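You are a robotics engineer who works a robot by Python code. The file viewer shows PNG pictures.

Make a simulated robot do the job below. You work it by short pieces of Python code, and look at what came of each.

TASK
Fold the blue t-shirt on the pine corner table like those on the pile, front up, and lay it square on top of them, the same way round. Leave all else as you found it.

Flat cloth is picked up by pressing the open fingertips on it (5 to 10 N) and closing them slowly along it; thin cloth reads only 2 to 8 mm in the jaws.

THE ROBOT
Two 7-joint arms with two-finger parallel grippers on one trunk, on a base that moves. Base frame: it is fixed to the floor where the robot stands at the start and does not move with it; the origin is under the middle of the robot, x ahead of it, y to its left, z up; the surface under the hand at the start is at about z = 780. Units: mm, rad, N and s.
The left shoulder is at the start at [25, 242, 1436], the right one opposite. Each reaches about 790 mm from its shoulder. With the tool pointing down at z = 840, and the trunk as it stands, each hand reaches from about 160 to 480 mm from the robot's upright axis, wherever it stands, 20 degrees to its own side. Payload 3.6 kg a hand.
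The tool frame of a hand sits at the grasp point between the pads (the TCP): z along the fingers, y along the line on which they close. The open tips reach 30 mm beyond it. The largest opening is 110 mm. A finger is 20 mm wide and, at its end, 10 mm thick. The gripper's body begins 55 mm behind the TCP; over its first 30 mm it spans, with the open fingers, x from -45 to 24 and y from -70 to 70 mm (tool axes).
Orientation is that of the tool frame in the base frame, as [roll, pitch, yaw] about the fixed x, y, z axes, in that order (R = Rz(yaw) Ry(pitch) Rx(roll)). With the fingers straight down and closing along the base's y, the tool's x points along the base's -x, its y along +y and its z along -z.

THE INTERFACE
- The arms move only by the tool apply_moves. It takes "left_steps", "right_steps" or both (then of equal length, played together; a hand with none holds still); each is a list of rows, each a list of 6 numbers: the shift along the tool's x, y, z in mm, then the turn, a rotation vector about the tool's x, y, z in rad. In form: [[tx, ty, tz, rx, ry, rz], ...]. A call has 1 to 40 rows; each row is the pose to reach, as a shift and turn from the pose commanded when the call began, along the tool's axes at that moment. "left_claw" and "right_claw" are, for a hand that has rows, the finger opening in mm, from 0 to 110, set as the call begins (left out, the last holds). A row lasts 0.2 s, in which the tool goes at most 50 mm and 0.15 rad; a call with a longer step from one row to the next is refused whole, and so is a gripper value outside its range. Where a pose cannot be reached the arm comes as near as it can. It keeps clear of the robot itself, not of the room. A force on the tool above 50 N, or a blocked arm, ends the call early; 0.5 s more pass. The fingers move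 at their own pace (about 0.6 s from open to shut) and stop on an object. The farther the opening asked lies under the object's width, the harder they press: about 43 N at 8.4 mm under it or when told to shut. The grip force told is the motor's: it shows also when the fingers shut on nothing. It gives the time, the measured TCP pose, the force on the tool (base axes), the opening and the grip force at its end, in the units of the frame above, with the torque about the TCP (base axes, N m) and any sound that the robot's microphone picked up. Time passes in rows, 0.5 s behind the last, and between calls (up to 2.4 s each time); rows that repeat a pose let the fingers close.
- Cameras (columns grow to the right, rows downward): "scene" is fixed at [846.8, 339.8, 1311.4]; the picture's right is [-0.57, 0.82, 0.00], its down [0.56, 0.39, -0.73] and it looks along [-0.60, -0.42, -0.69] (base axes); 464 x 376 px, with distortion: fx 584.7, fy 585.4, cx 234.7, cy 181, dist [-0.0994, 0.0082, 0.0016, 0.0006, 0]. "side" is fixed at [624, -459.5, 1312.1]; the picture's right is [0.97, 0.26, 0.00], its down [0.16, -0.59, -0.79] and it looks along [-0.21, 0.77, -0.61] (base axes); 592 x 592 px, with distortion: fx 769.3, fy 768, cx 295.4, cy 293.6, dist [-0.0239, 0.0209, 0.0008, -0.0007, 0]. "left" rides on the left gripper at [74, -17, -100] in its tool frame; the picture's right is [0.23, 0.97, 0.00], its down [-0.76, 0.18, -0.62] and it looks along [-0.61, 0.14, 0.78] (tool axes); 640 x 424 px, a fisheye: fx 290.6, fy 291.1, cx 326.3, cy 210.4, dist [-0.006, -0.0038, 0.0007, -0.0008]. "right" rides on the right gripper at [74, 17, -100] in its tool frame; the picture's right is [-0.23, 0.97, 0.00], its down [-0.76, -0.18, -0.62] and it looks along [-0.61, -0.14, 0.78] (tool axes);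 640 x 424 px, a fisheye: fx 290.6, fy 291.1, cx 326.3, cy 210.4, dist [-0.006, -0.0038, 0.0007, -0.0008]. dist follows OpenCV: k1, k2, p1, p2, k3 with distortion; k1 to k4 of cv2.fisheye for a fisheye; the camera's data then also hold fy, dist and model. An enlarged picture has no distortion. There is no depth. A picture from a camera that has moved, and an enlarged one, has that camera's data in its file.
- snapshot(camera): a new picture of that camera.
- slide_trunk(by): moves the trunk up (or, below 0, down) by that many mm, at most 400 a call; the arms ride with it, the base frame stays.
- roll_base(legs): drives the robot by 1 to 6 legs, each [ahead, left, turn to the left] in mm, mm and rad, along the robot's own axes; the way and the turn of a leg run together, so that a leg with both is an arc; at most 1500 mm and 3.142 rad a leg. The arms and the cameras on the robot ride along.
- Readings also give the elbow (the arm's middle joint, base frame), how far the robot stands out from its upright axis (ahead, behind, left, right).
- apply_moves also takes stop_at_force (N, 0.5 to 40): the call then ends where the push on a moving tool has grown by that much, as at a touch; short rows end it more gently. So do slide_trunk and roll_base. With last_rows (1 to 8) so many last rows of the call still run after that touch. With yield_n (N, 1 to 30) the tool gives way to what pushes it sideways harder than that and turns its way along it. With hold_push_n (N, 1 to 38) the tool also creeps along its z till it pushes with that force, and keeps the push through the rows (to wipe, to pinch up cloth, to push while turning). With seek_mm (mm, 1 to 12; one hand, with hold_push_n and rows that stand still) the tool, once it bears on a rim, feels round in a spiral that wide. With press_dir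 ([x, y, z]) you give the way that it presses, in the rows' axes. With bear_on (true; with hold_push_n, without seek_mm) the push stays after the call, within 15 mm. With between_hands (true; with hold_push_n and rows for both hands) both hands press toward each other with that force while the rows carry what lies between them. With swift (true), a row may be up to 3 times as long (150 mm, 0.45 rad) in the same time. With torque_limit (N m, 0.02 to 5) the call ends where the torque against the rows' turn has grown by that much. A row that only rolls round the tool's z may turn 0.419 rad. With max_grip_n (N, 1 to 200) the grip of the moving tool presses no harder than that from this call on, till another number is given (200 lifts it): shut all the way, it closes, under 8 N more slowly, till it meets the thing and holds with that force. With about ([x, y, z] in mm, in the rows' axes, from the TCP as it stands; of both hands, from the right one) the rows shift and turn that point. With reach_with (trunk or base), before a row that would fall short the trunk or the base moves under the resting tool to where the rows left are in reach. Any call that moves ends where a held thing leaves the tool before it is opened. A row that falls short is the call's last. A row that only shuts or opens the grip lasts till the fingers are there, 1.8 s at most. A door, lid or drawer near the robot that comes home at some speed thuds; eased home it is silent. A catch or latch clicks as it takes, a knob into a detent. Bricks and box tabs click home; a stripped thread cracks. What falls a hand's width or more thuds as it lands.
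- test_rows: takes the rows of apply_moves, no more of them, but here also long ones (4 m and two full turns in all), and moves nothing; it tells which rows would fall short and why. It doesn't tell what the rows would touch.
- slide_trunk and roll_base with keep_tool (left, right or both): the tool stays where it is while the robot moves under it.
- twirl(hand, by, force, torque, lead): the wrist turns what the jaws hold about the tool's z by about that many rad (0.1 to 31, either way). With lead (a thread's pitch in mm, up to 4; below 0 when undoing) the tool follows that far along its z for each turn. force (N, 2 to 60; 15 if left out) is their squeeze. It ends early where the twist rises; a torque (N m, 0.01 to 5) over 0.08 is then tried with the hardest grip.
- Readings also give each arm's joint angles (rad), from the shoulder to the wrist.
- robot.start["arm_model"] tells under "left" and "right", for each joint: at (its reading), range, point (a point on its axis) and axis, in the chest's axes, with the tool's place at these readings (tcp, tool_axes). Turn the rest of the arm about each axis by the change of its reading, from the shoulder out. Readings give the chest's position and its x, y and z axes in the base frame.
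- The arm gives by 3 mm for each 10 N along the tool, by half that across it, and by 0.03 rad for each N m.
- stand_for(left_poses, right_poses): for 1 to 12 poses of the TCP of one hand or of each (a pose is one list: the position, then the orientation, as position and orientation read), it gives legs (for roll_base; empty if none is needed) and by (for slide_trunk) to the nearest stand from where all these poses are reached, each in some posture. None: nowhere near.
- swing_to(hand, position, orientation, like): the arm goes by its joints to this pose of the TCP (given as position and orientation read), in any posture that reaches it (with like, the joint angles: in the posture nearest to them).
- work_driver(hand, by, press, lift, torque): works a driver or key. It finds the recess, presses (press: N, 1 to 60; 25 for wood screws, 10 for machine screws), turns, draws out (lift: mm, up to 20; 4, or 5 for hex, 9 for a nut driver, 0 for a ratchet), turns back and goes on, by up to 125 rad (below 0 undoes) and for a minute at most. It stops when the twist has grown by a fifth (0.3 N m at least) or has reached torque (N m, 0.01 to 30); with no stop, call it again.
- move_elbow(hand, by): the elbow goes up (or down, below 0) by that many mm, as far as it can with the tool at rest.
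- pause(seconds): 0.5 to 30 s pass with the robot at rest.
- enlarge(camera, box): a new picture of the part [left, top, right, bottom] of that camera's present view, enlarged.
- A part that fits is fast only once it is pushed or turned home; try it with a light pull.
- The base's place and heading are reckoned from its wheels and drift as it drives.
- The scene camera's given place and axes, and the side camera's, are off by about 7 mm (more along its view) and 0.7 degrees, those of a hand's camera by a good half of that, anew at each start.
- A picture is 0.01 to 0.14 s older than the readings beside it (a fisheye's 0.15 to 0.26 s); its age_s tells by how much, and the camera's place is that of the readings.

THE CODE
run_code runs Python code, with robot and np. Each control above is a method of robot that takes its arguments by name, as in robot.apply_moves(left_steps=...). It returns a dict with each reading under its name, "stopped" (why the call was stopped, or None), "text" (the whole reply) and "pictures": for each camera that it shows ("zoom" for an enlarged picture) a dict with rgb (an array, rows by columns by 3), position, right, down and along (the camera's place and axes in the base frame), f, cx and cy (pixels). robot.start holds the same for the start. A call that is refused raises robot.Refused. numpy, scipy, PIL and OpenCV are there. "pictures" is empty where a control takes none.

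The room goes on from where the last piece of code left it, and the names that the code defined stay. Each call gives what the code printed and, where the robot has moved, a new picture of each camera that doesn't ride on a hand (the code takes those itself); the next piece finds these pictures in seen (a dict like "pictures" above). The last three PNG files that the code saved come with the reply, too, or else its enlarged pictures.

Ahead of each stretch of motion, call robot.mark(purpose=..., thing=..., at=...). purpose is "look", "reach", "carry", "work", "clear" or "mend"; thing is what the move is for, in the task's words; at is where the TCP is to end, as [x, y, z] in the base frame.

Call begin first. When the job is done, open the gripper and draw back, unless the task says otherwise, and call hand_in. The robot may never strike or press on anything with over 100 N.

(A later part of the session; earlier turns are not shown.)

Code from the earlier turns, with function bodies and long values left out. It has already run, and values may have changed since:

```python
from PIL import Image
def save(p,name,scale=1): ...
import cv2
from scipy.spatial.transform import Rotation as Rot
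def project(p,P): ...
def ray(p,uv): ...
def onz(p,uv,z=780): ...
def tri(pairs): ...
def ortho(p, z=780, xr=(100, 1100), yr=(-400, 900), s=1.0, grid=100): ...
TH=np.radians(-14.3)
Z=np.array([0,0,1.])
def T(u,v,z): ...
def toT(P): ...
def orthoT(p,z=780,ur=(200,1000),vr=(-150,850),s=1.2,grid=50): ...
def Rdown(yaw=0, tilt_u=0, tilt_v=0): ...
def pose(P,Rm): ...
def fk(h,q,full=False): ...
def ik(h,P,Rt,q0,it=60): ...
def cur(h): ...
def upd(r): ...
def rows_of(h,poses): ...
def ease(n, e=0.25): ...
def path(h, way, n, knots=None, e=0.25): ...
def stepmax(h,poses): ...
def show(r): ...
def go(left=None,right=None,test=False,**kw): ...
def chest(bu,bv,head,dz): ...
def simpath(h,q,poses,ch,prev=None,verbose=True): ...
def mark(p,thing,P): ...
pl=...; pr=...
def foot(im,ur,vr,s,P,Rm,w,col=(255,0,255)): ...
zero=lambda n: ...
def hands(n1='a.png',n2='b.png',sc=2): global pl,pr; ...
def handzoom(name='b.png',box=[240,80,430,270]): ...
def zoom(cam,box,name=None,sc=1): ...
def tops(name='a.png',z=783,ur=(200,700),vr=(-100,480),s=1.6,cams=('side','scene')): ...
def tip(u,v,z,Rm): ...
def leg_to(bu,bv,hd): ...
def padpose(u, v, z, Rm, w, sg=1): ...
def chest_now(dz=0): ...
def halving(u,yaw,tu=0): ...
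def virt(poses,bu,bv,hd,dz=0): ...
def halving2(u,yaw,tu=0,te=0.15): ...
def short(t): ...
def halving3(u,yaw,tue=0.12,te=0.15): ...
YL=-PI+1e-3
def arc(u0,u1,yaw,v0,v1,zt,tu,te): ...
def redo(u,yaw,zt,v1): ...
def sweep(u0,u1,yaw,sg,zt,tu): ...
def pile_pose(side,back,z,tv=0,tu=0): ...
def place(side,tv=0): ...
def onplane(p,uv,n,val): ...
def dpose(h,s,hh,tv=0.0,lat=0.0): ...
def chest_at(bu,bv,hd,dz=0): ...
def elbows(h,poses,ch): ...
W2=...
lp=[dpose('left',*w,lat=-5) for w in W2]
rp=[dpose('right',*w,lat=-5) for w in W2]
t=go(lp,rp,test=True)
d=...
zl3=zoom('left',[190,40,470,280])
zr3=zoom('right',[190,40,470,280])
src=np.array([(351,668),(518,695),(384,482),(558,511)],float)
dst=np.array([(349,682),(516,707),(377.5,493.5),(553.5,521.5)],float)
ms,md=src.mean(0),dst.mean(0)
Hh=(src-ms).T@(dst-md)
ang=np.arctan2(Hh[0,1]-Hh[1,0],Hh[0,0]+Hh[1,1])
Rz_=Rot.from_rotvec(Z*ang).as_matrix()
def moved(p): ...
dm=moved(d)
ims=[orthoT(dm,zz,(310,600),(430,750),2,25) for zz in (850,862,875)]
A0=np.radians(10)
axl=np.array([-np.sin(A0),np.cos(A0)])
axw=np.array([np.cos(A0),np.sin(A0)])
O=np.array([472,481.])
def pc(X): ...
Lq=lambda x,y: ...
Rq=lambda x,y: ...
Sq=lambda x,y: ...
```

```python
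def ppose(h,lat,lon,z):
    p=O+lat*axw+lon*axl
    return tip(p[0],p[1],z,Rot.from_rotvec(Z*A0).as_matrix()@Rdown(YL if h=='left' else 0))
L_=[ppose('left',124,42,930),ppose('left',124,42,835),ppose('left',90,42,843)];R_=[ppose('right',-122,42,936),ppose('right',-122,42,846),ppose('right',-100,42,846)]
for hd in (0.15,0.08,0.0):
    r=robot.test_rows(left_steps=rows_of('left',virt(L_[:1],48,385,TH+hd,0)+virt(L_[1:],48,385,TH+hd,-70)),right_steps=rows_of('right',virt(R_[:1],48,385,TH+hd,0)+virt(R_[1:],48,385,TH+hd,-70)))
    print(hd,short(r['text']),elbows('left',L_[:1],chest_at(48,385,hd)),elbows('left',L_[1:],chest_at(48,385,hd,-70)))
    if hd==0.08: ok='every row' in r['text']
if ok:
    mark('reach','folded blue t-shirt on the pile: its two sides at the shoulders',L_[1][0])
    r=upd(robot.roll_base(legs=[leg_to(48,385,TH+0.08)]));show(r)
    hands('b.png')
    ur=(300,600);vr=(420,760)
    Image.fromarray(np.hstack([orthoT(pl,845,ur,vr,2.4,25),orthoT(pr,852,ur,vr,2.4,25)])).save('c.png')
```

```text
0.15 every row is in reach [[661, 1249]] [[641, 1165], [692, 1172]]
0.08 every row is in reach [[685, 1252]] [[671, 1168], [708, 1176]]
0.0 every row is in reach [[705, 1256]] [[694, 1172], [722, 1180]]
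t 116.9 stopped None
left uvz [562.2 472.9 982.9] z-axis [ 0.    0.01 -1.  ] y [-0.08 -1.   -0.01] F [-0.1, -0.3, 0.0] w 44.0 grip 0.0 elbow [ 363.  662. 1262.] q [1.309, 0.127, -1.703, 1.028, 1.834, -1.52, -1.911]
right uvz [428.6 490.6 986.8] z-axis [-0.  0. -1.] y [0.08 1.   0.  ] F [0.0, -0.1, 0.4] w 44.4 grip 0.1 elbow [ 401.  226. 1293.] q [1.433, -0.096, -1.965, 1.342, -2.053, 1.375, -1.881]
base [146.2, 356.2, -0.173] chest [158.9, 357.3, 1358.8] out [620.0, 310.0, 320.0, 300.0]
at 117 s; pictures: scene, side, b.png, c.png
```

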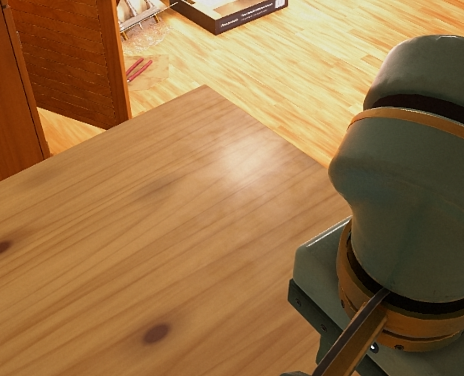

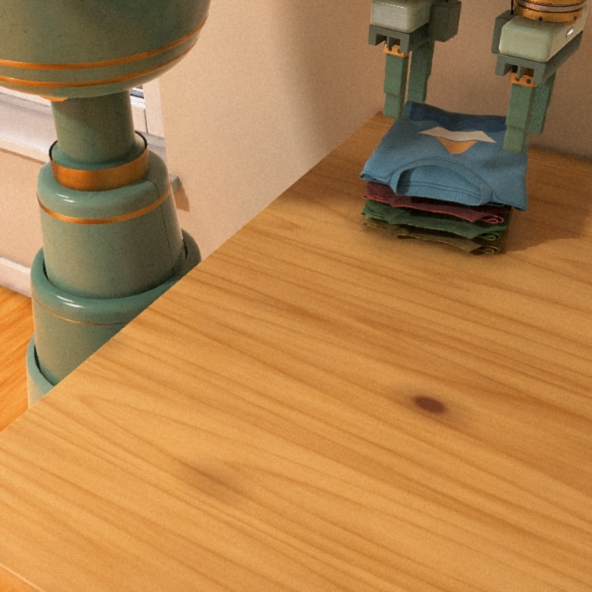

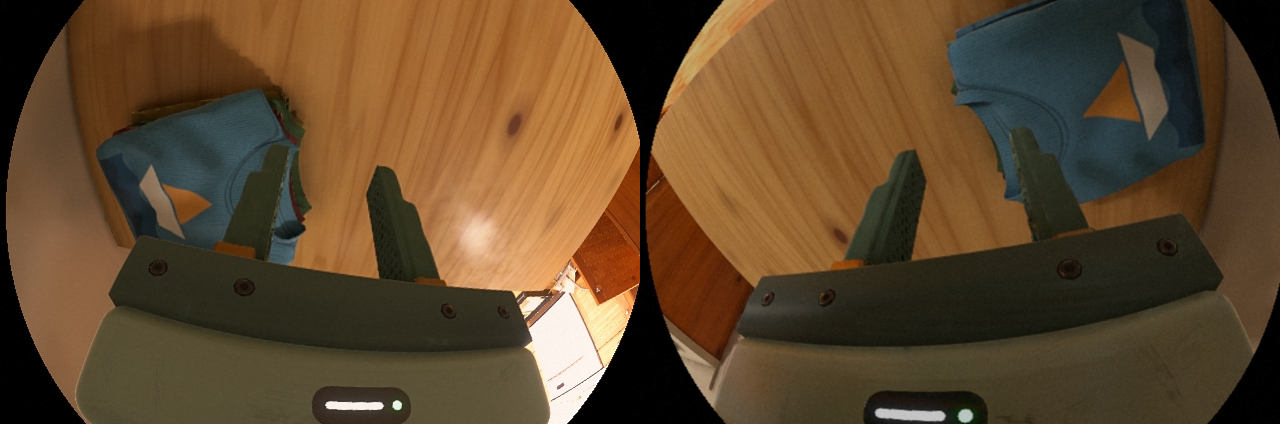

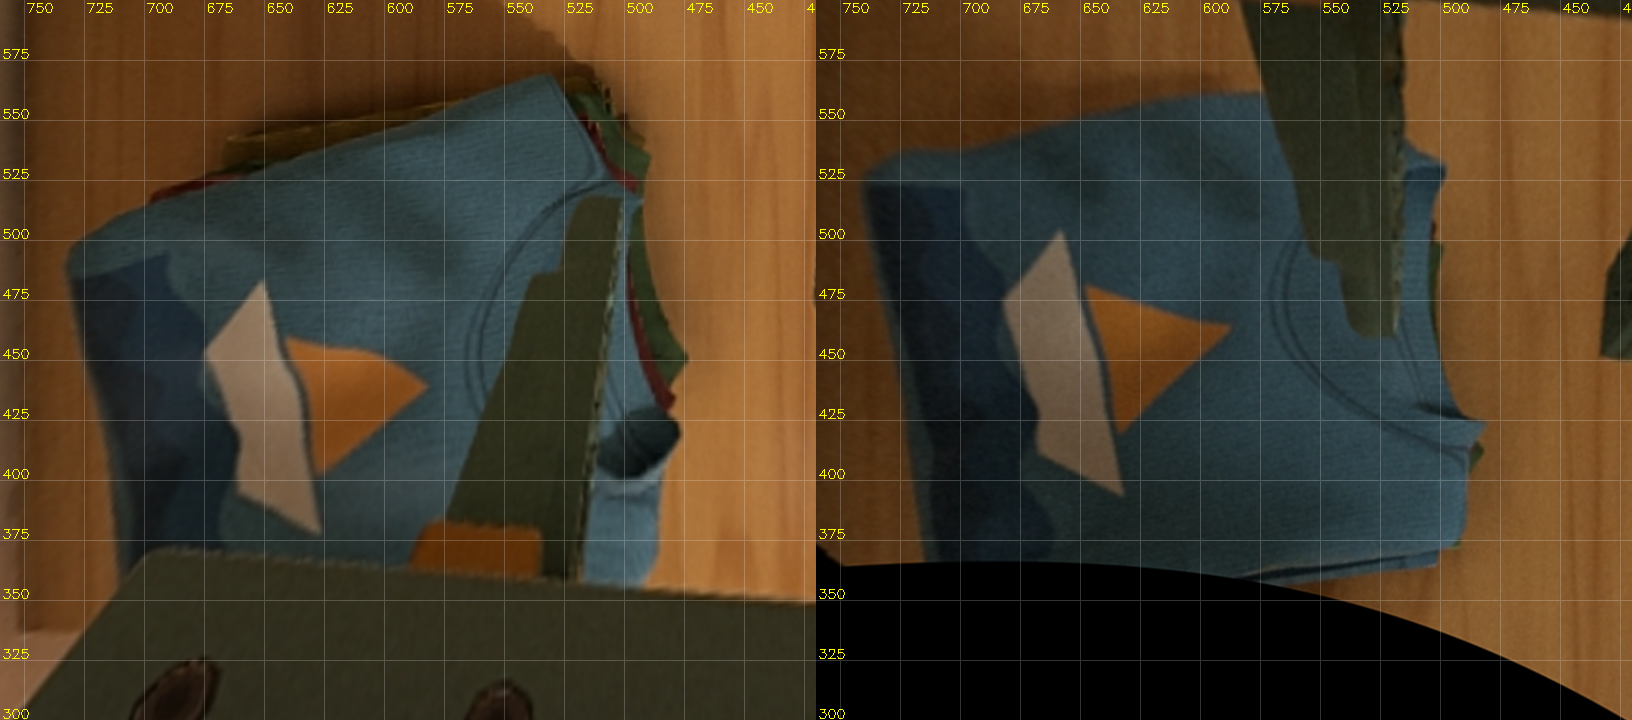

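```python
O=np.array([470,486.])
lp=path('left',[ppose('left',124,46,922)],7);rp=path('right',[ppose('right',-122,50,930)],7)
t=go(lp,rp,test=True)
if 'every row' in t['text']:
    r=go(lp,rp,left_claw=16,right_claw=16)
    r=upd(robot.slide_trunk(by=-76));show(r)
    for h in ('left','right'):
        P,Rm=cur(h);print(h,pc(P+30*Rm[:,2]))
    hands('b.png');handzoom('c.png',[220,70,450,270])
    d=zoom('side',[335,120,565,275],'a.png',1.8)
```

```text
every row is in reach
t 119.3 stopped None
left uvz [584.7 552.2 952.5] z-axis [-0.  0. -1.] y [ 0.18 -0.98 -0.  ] F [-0.1, -0.3, -0.1] w 16.0 grip 0.0 elbow [ 352.  690. 1246.] q [1.25, 0.222, -1.663, 0.895, 1.812, -1.449, -1.906]
right uvz [341.6 514.2 960. ] z-axis [-0. -0. -1.] y [-0.17  0.98 -0.  ] F [0.6, 0.1, 0.2] w 16.0 grip 0.1 elbow [ 386.  258. 1279.] q [1.386, -0.209, -2.049, 1.468, -2.135, 1.332, -1.838]
base [146.2, 356.2, -0.171] chest [158.9, 356.8, 1358.8] out [650.0, 310.0, 350.0, 300.0]
["left joints allow a turn about the tool's z of: [1.047, -5.061]", "right joints allow a turn about the tool's z of: [5.236, -1.222]"]
t 120.8 stopped None
left uvz [584.4 551.7 877.3] z-axis [ 0. -0. -1.] y [ 0.18 -0.98  0.  ] F [0.1, -0.1, 0.0] w 16.0 grip 0.0 elbow [ 338.  697. 1120.] q [1.059, 0.239, -1.187, 1.011, 1.508, -1.735, -1.813]
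right uvz [340.7 514.3 884.6] z-axis [-0. -0. -1.] y [-0.17  0.99 -0.  ] F [0.3, -0.1, 0.2] w 16.0 grip 0.0 elbow [ 397.  283. 1239.] q [1.557, -0.295, -2.194, 1.508, -1.937, 1.138, -1.698]
base [146.2, 356.2, -0.171] chest [171.8, 354.8, 1283.2] out [640.0, 310.0, 370.0, 310.0]
left [124.2  44.8 847.3]
right [-122.5   50.3  854.6]
at 121 s; pictures: scene, side, b.png, c.png, a.png
```

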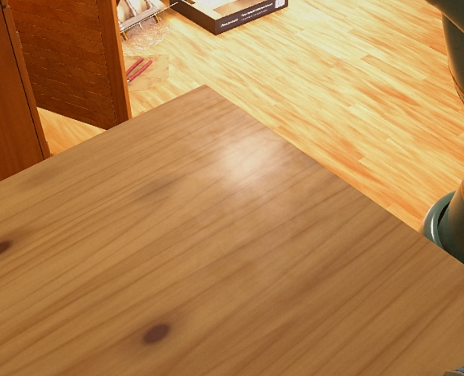

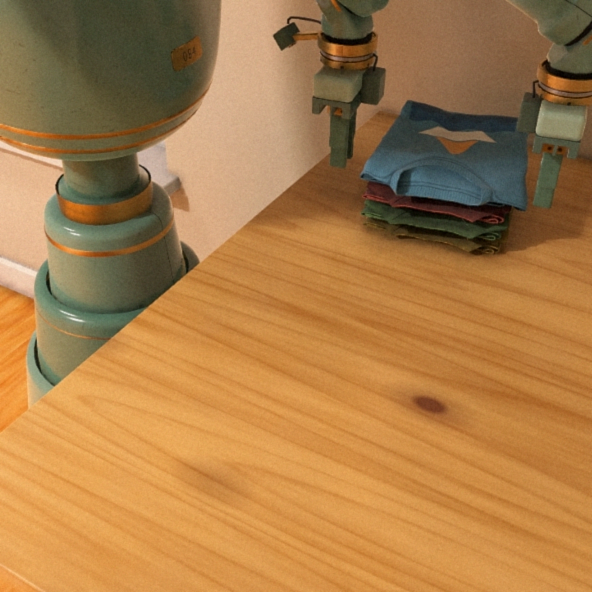

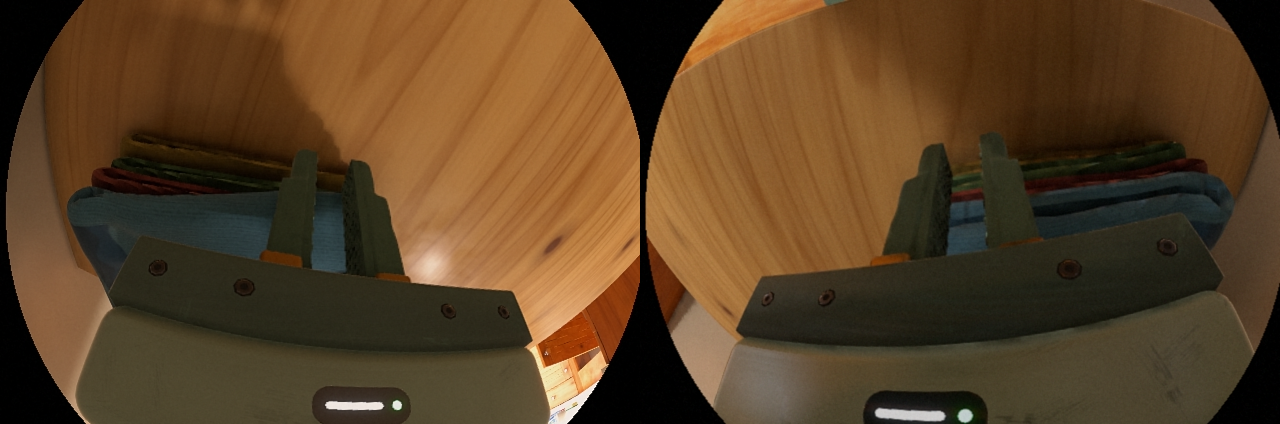

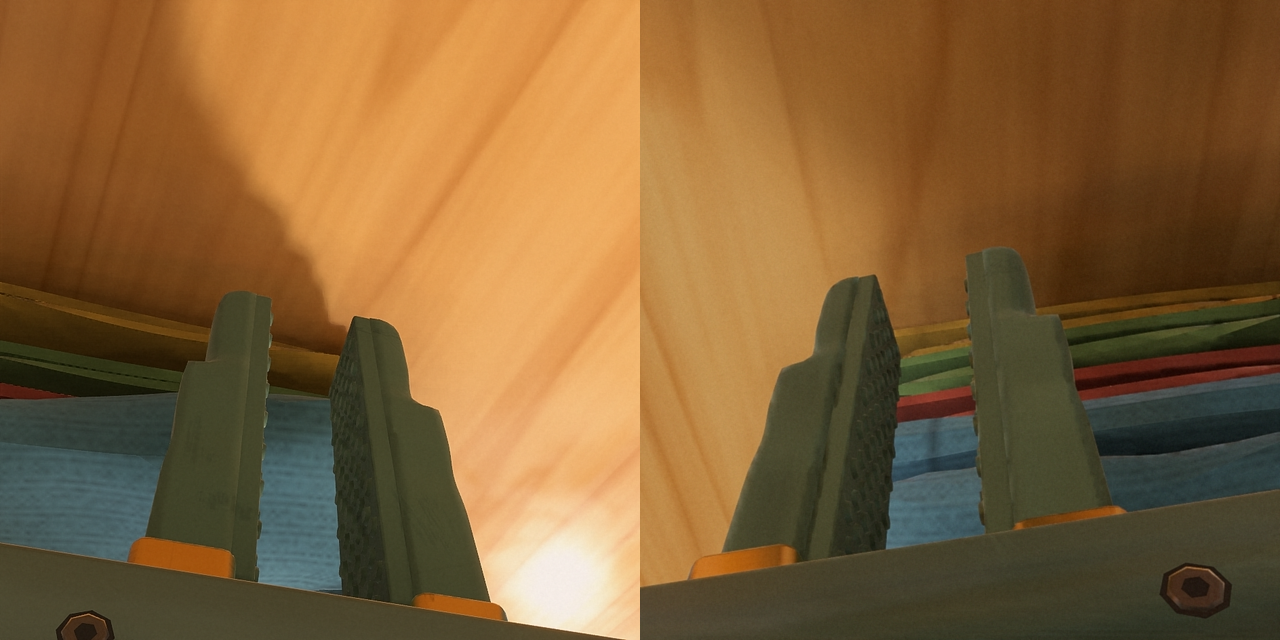

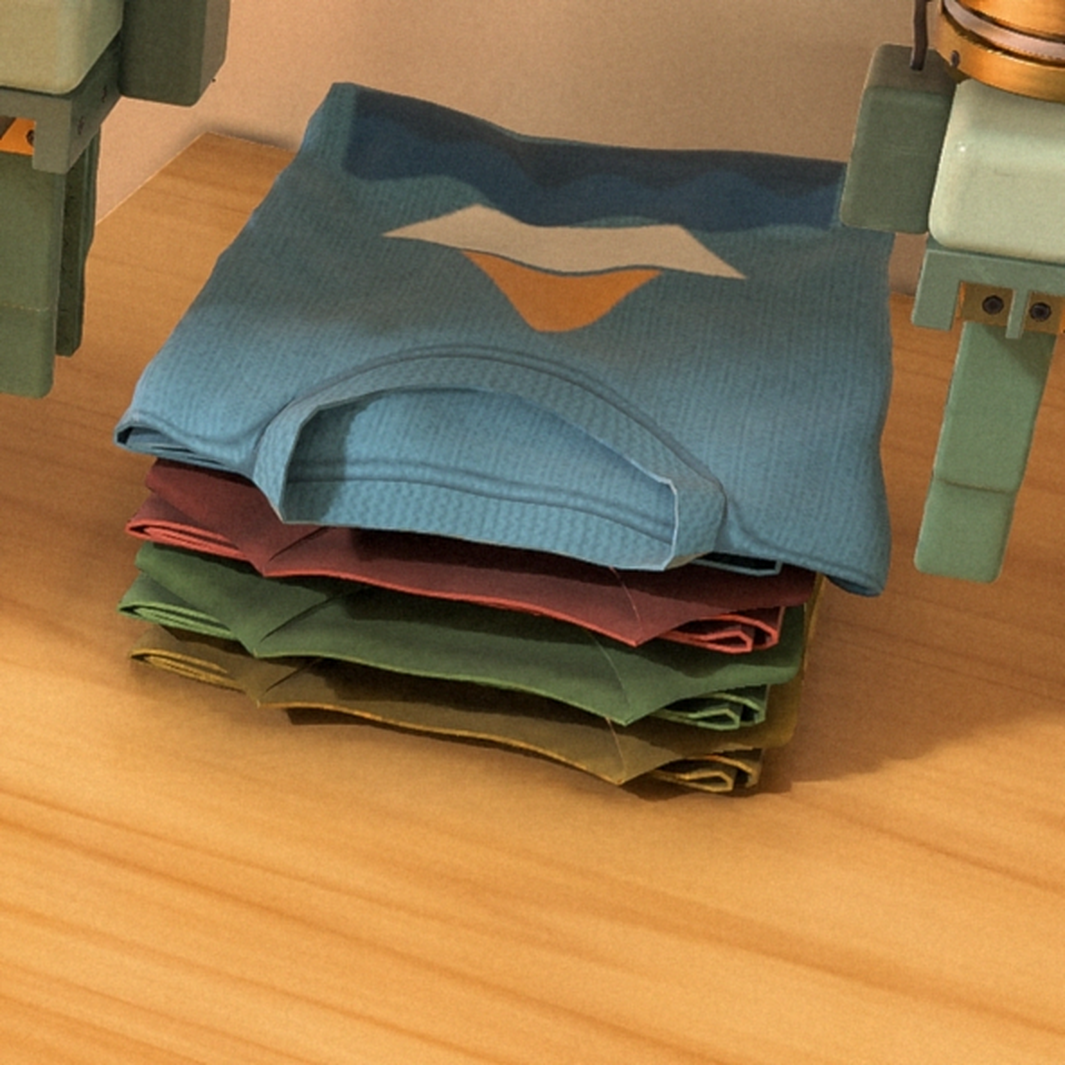

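```python
mark('work','folded blue t-shirt: square its sides with the pile',ppose('left',94,46,845)[0])
Lw=[(122,841),(119,836),(115,834),(111,834),(107,835),(103,837),(100,840),(97,843),(94,845)]
Rw=[(-120,851),(-117,848),(-114,847),(-111,847),(-108,847),(-106,847),(-104,847),(-102,847),(-101,847)]
lp=[ppose('left',a_,46,z_) for a_,z_ in Lw];rp=[ppose('right',a_,50,z_) for a_,z_ in Rw]
t=go(lp,rp,test=True)
if 'every row' in t['text']:
    r=go(lp,rp,stop_at_force=3)
    hands('b.png')
    d=zoom('side',[335,120,565,275],'a.png',1.8)
```

```text
every row is in reach
t 123.2 stopped None
left uvz [554.8 548.3 873.9] z-axis [-0.01  0.   -1.  ] y [ 0.17 -0.98 -0.  ] F [0.8, -0.4, 0.5] w 16.0 grip 0.1 elbow [ 326.  718. 1109.] q [1.014, 0.312, -1.211, 1.194, 1.522, -1.78, -1.688]
right uvz [362.8 517.2 876.6] z-axis [ 0.    0.01 -1.  ] y [-0.17  0.99  0.01] F [0.2, -0.2, 0.4] w 16.0 grip 0.1 elbow [ 399.  270. 1215.] q [1.471, -0.248, -2.128, 1.428, -2.025, 1.222, -1.815]
base [146.2, 356.2, -0.171] chest [172.5, 354.6, 1282.4] out [620.0, 310.0, 390.0, 310.0]
["left joints allow a turn about the tool's z of: [1.222, -4.712]", "right joints allow a turn about the tool's z of: [5.236, -1.222]"]
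at 123 s; pictures: scene, side, b.png, a.png
```

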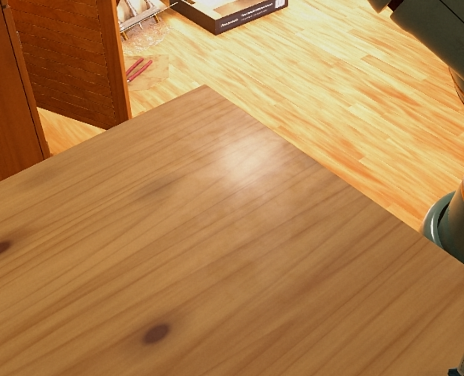

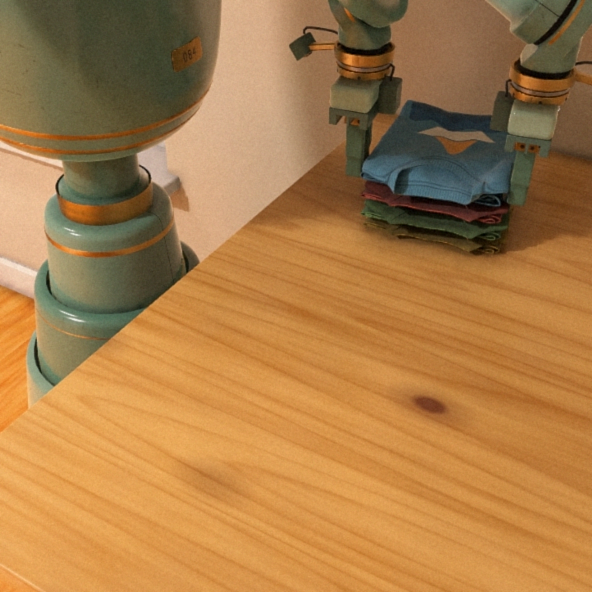

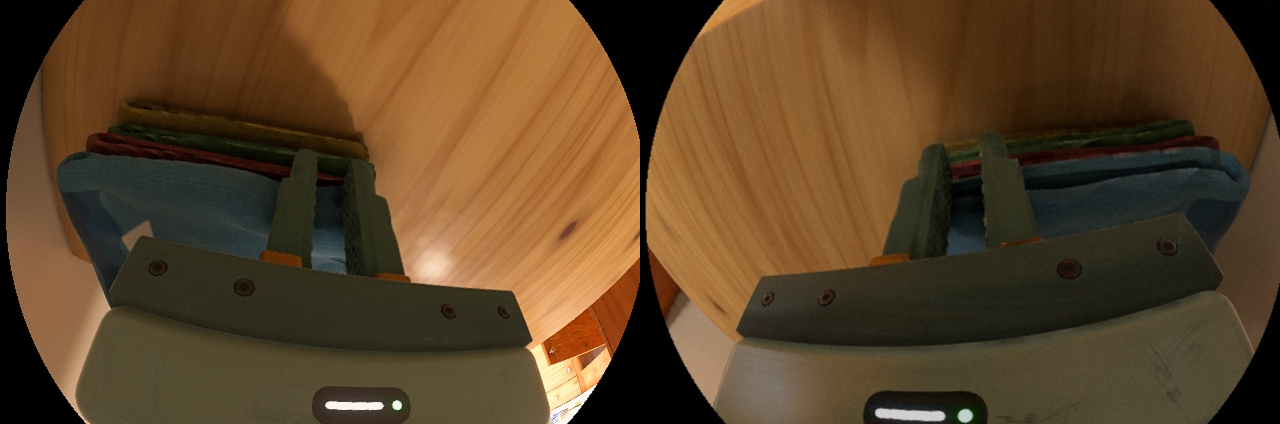

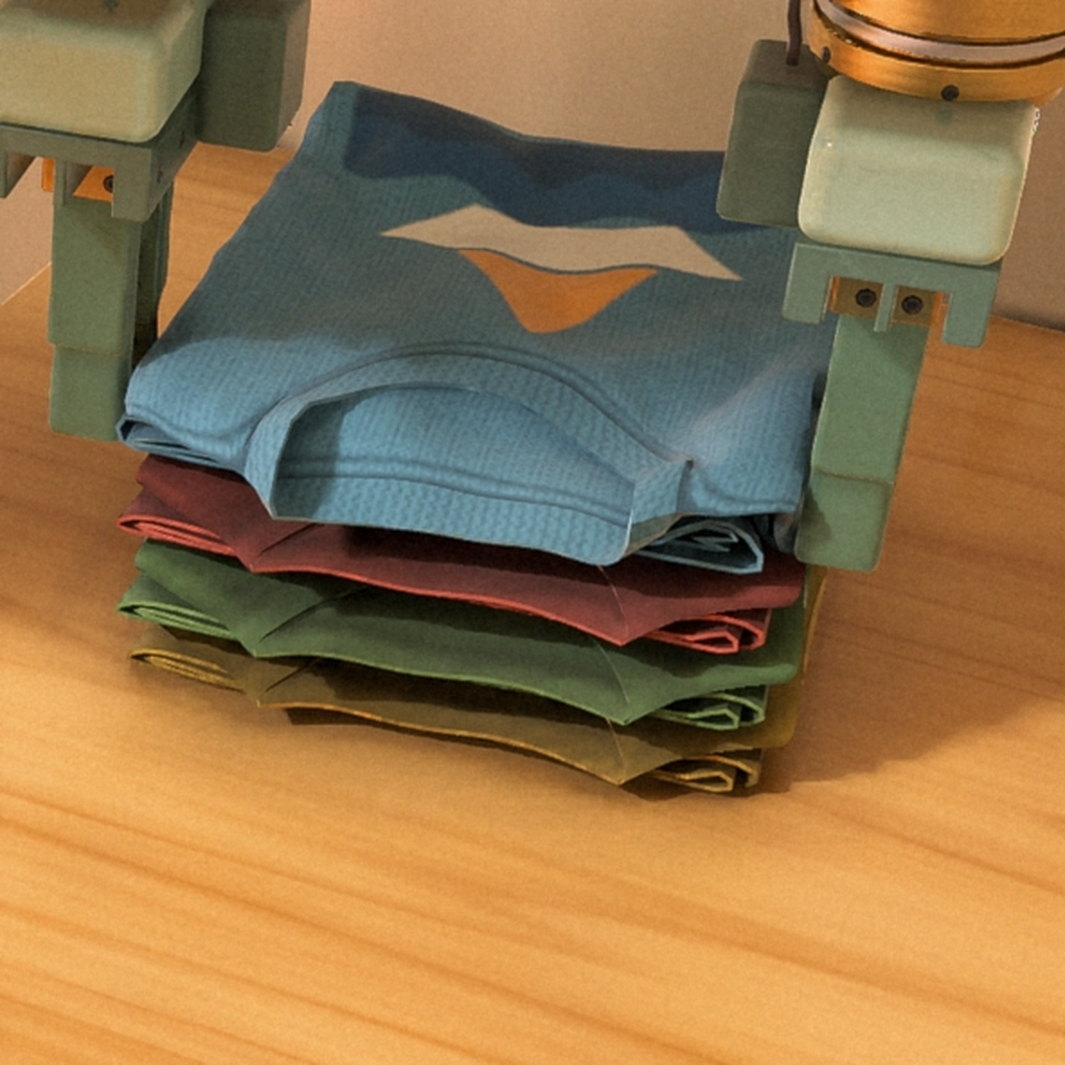

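```python
lp=path('left',[ppose('left',110,44,846),ppose('left',116,30,900),ppose('left',108,-30,965)],11,[0,0.25,0.6,1]);rp=path('right',[ppose('right',-112,48,848),ppose('right',-115,30,902),ppose('right',-105,-40,968)],11,[0,0.25,0.6,1])
print(elbows('left',lp[::2],chest_now()))
t=go(lp,rp,test=True)
if 'every row' in t['text']:
    mark('clear','folded blue t-shirt on the pile',lp[-1][0])
    r=go(lp,rp)
    hands('b.png')
    d=zoom('side',[335,80,565,275],'a.png',1.8)
    ur=(300,600);vr=(420,760)
    Image.fromarray(np.hstack([orthoT(pl,852,ur,vr,2.4,25),orthoT(pr,855,ur,vr,2.4,25)])).save('c.png')
```

```text
[[716, 1110], [708, 1113], [707, 1124], [705, 1142], [686, 1160], [672, 1170]]
every row is in reach
t 126.0 stopped None
left uvz [581.5 474.9 995.2] z-axis [-0.  0. -1.] y [ 0.18 -0.98 -0.  ] F [0.1, 0.0, -0.2] w 16.0 grip 0.1 elbow [ 369.  672. 1170.] q [1.25, 0.15, -1.208, 1.168, 1.785, -2.058, -1.433]
right uvz [373.3 429.2 998. ] z-axis [-0. -0. -1.] y [-0.17  0.99 -0.  ] F [0.3, -0.4, 0.1] w 16.0 grip 0.1 elbow [ 430.  168. 1301.] q [1.745, 0.096, -1.969, 1.923, -2.002, 1.386, -1.815]
base [146.2, 356.2, -0.171] chest [172.6, 354.6, 1282.3] out [640.0, 310.0, 340.0, 310.0]
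["left joints allow a turn about the tool's z of: [1.571, -4.538]", "right joints allow a turn about the tool's z of: [5.411, -1.222]"]
at 126 s; pictures: scene, side, b.png, a.png, c.png
```

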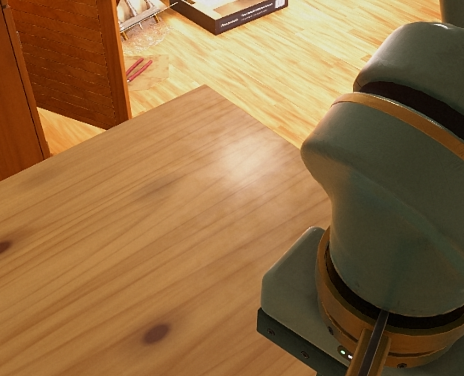

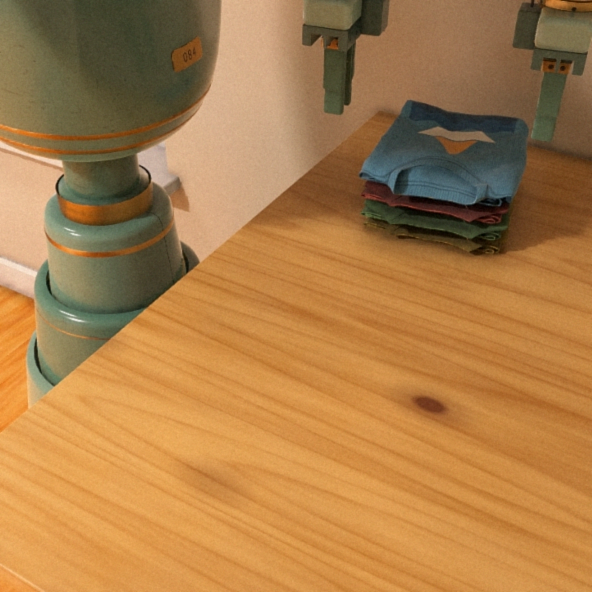

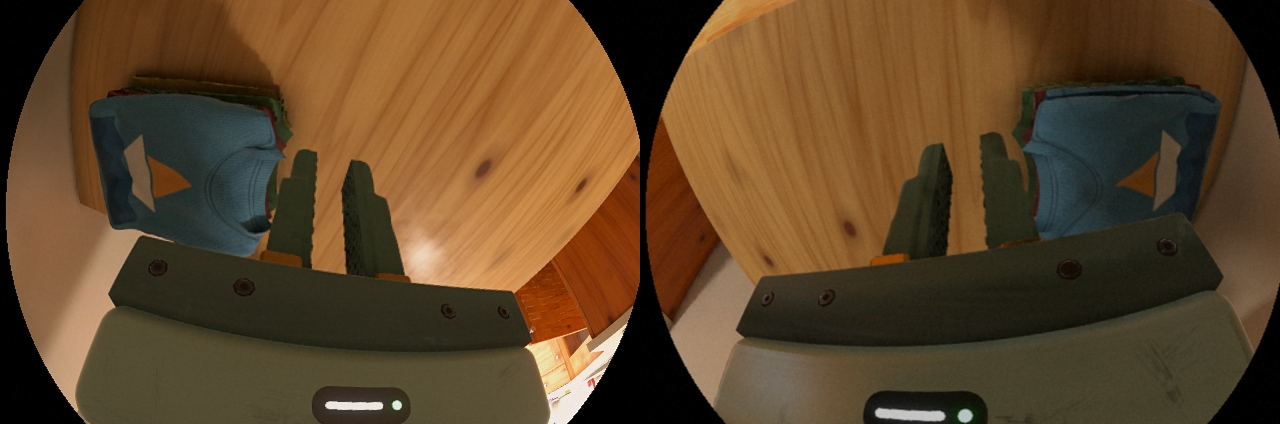

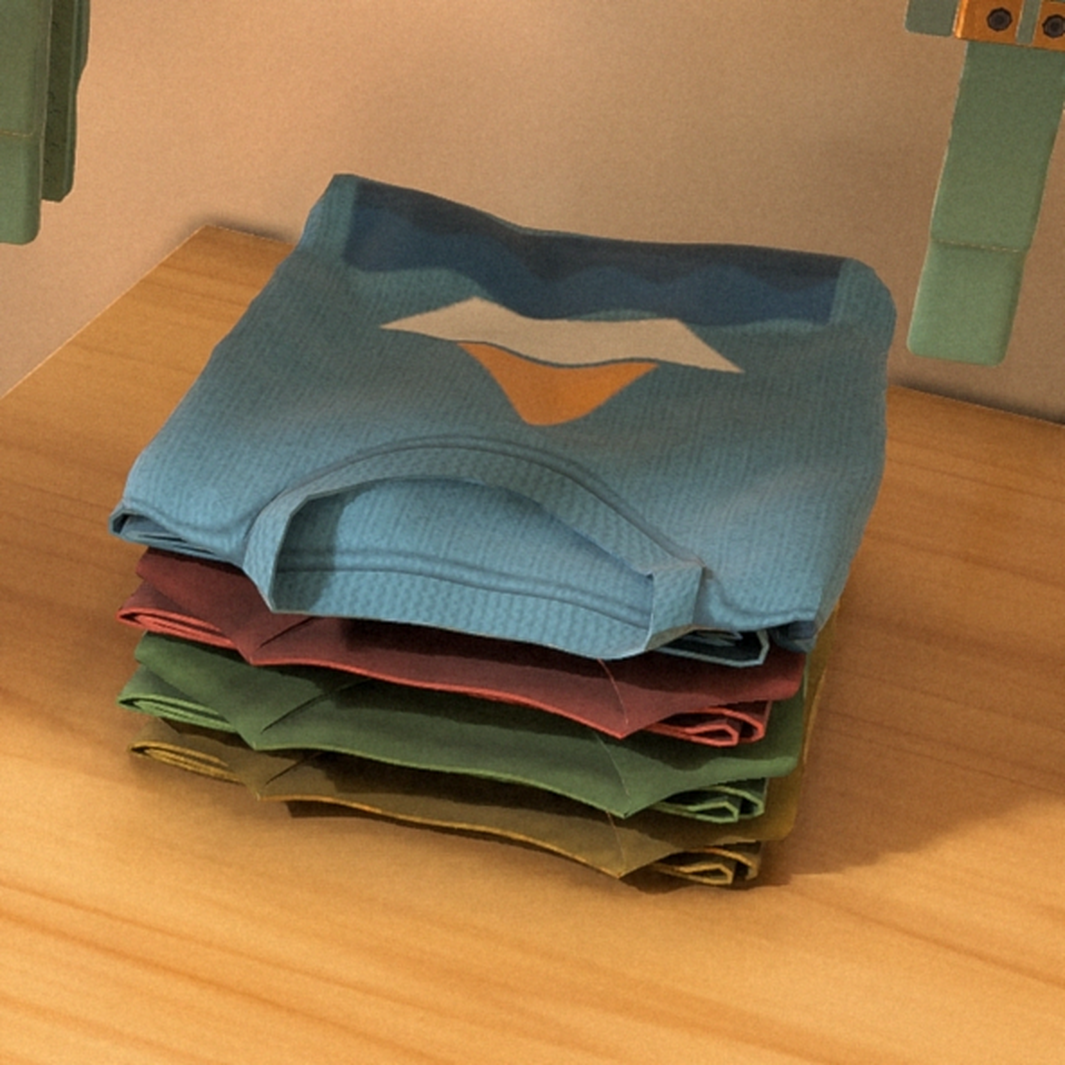

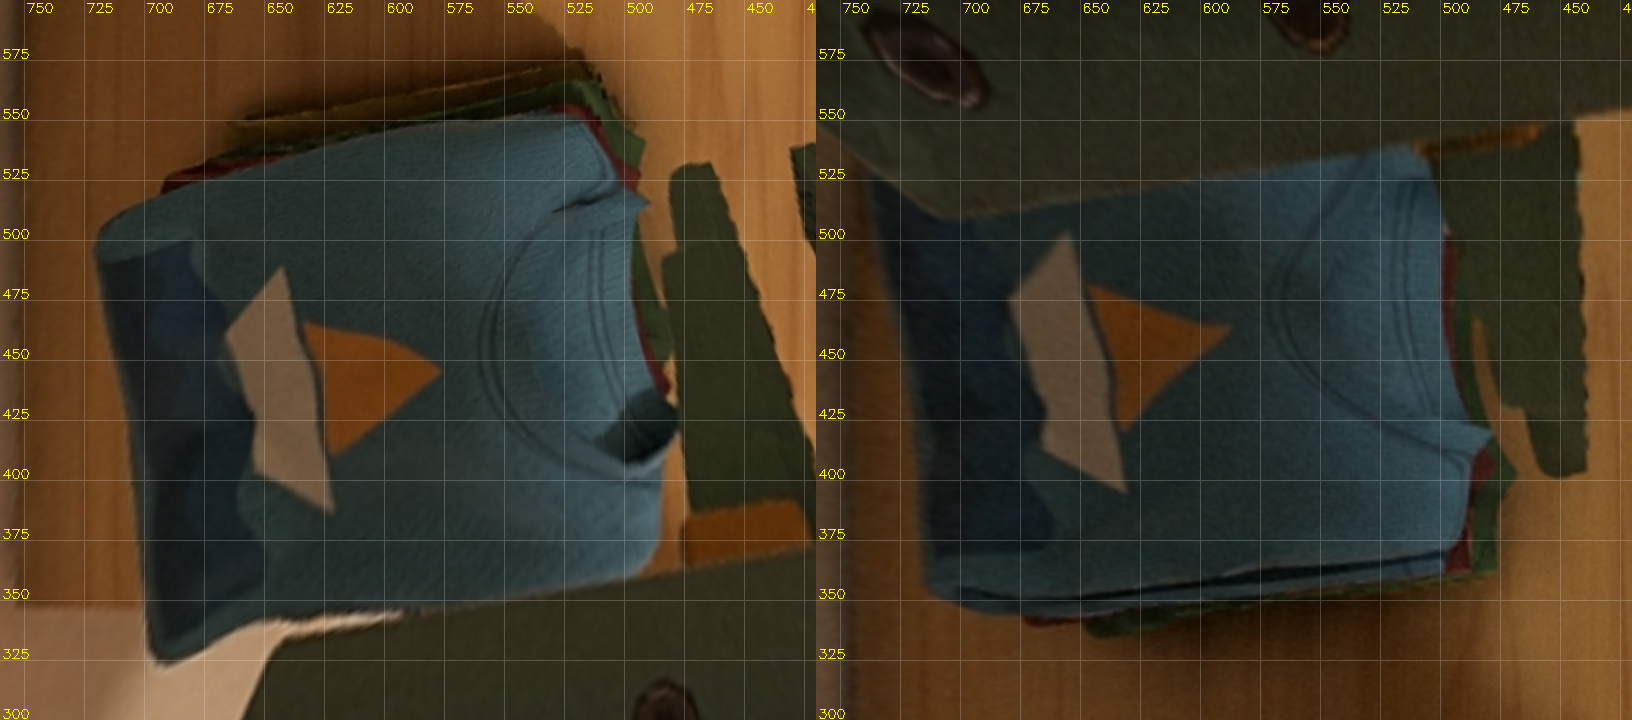

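```python
lp=path('left',[(T(520,400,1020),cur('left')[1])],6);rp=path('right',[(T(372,255,1020),cur('right')[1])],6)
print(elbows('left',lp[1::2],chest_now()))
t=go(lp,rp,test=True)
if 'every row' in t['text']:
    mark('clear','folded blue t-shirt on the pile',lp[-1][0])
    r=go(lp,rp,left_claw=110,right_claw=110)
    hands('b.png')
    d=zoom('side',[335,80,565,275],'a.png',1.5)
```

```text
[[668, 1171], [658, 1175], [649, 1179]]
every row is in reach
t 127.6 stopped None
left uvz [ 519.6  399.5 1019.8] z-axis [ 0.  0. -1.] y [ 0.18 -0.98 -0.  ] F [0.0, -0.3, -0.1] w 110.0 grip 0.0 elbow [ 375.  649. 1179.] q [1.292, 0.08, -1.307, 1.379, 1.906, -2.128, -1.089]
right uvz [ 372.7  254.9 1020.8] z-axis [ 0. -0. -1.] y [-0.18  0.98 -0.  ] F [0.2, -0.5, 0.3] w 110.0 grip 0.1 elbow [ 386.   -5. 1338.] q [1.929, 0.661, -2.155, 2.356, -2.079, 1.33, -1.951]
base [146.2, 356.2, -0.171] chest [172.5, 354.5, 1282.3] out [570.0, 310.0, 310.0, 490.0]
["left joints allow a turn about the tool's z of: [2.094, -4.887]", "right joints allow a turn about the tool's z of: [5.585, -1.222]"]
at 128 s; pictures: scene, side, b.png, a.png
```

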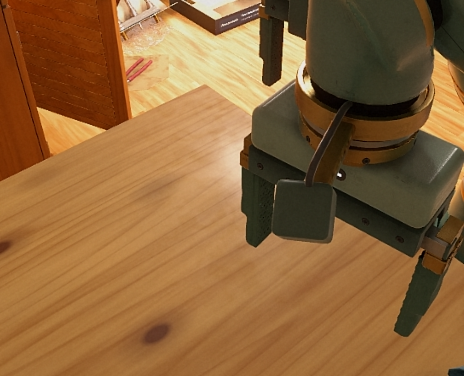

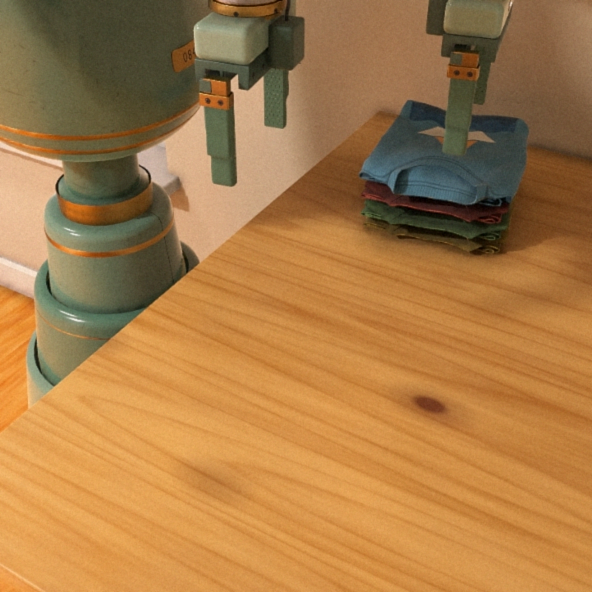

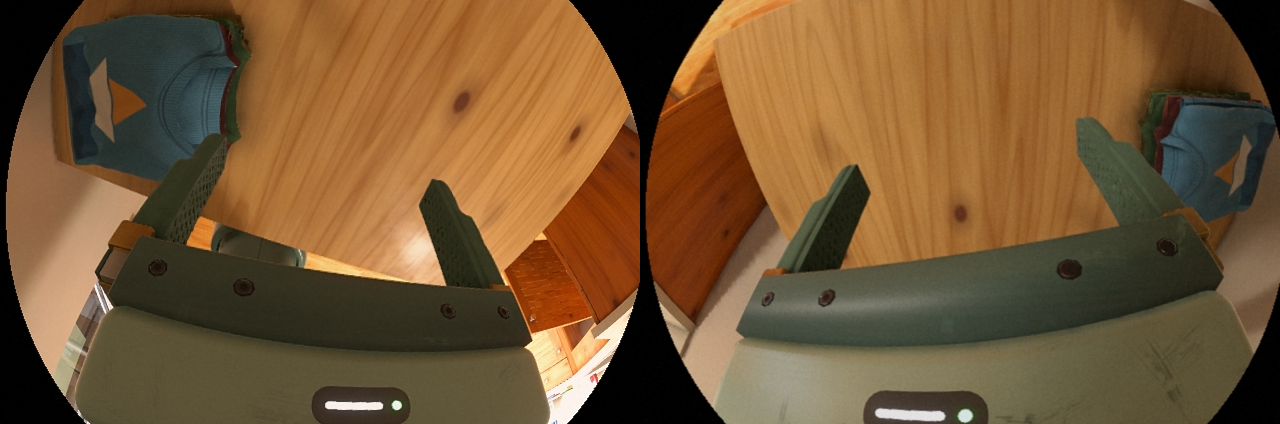

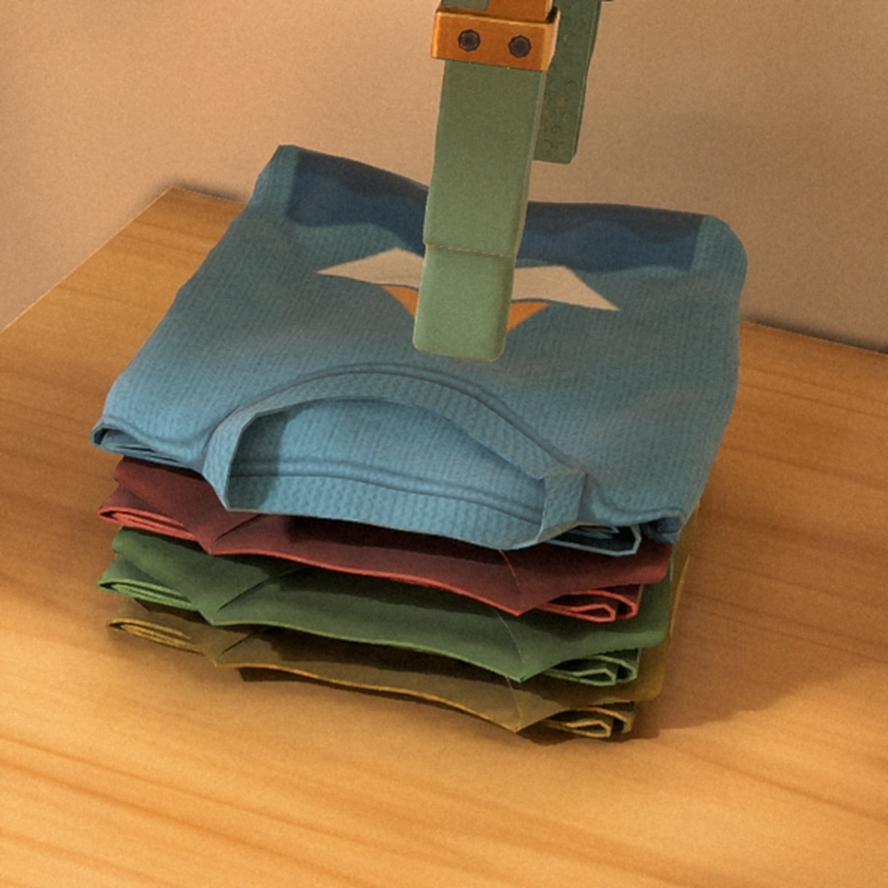

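Request:
hand_in()

```text
Handed in.
```

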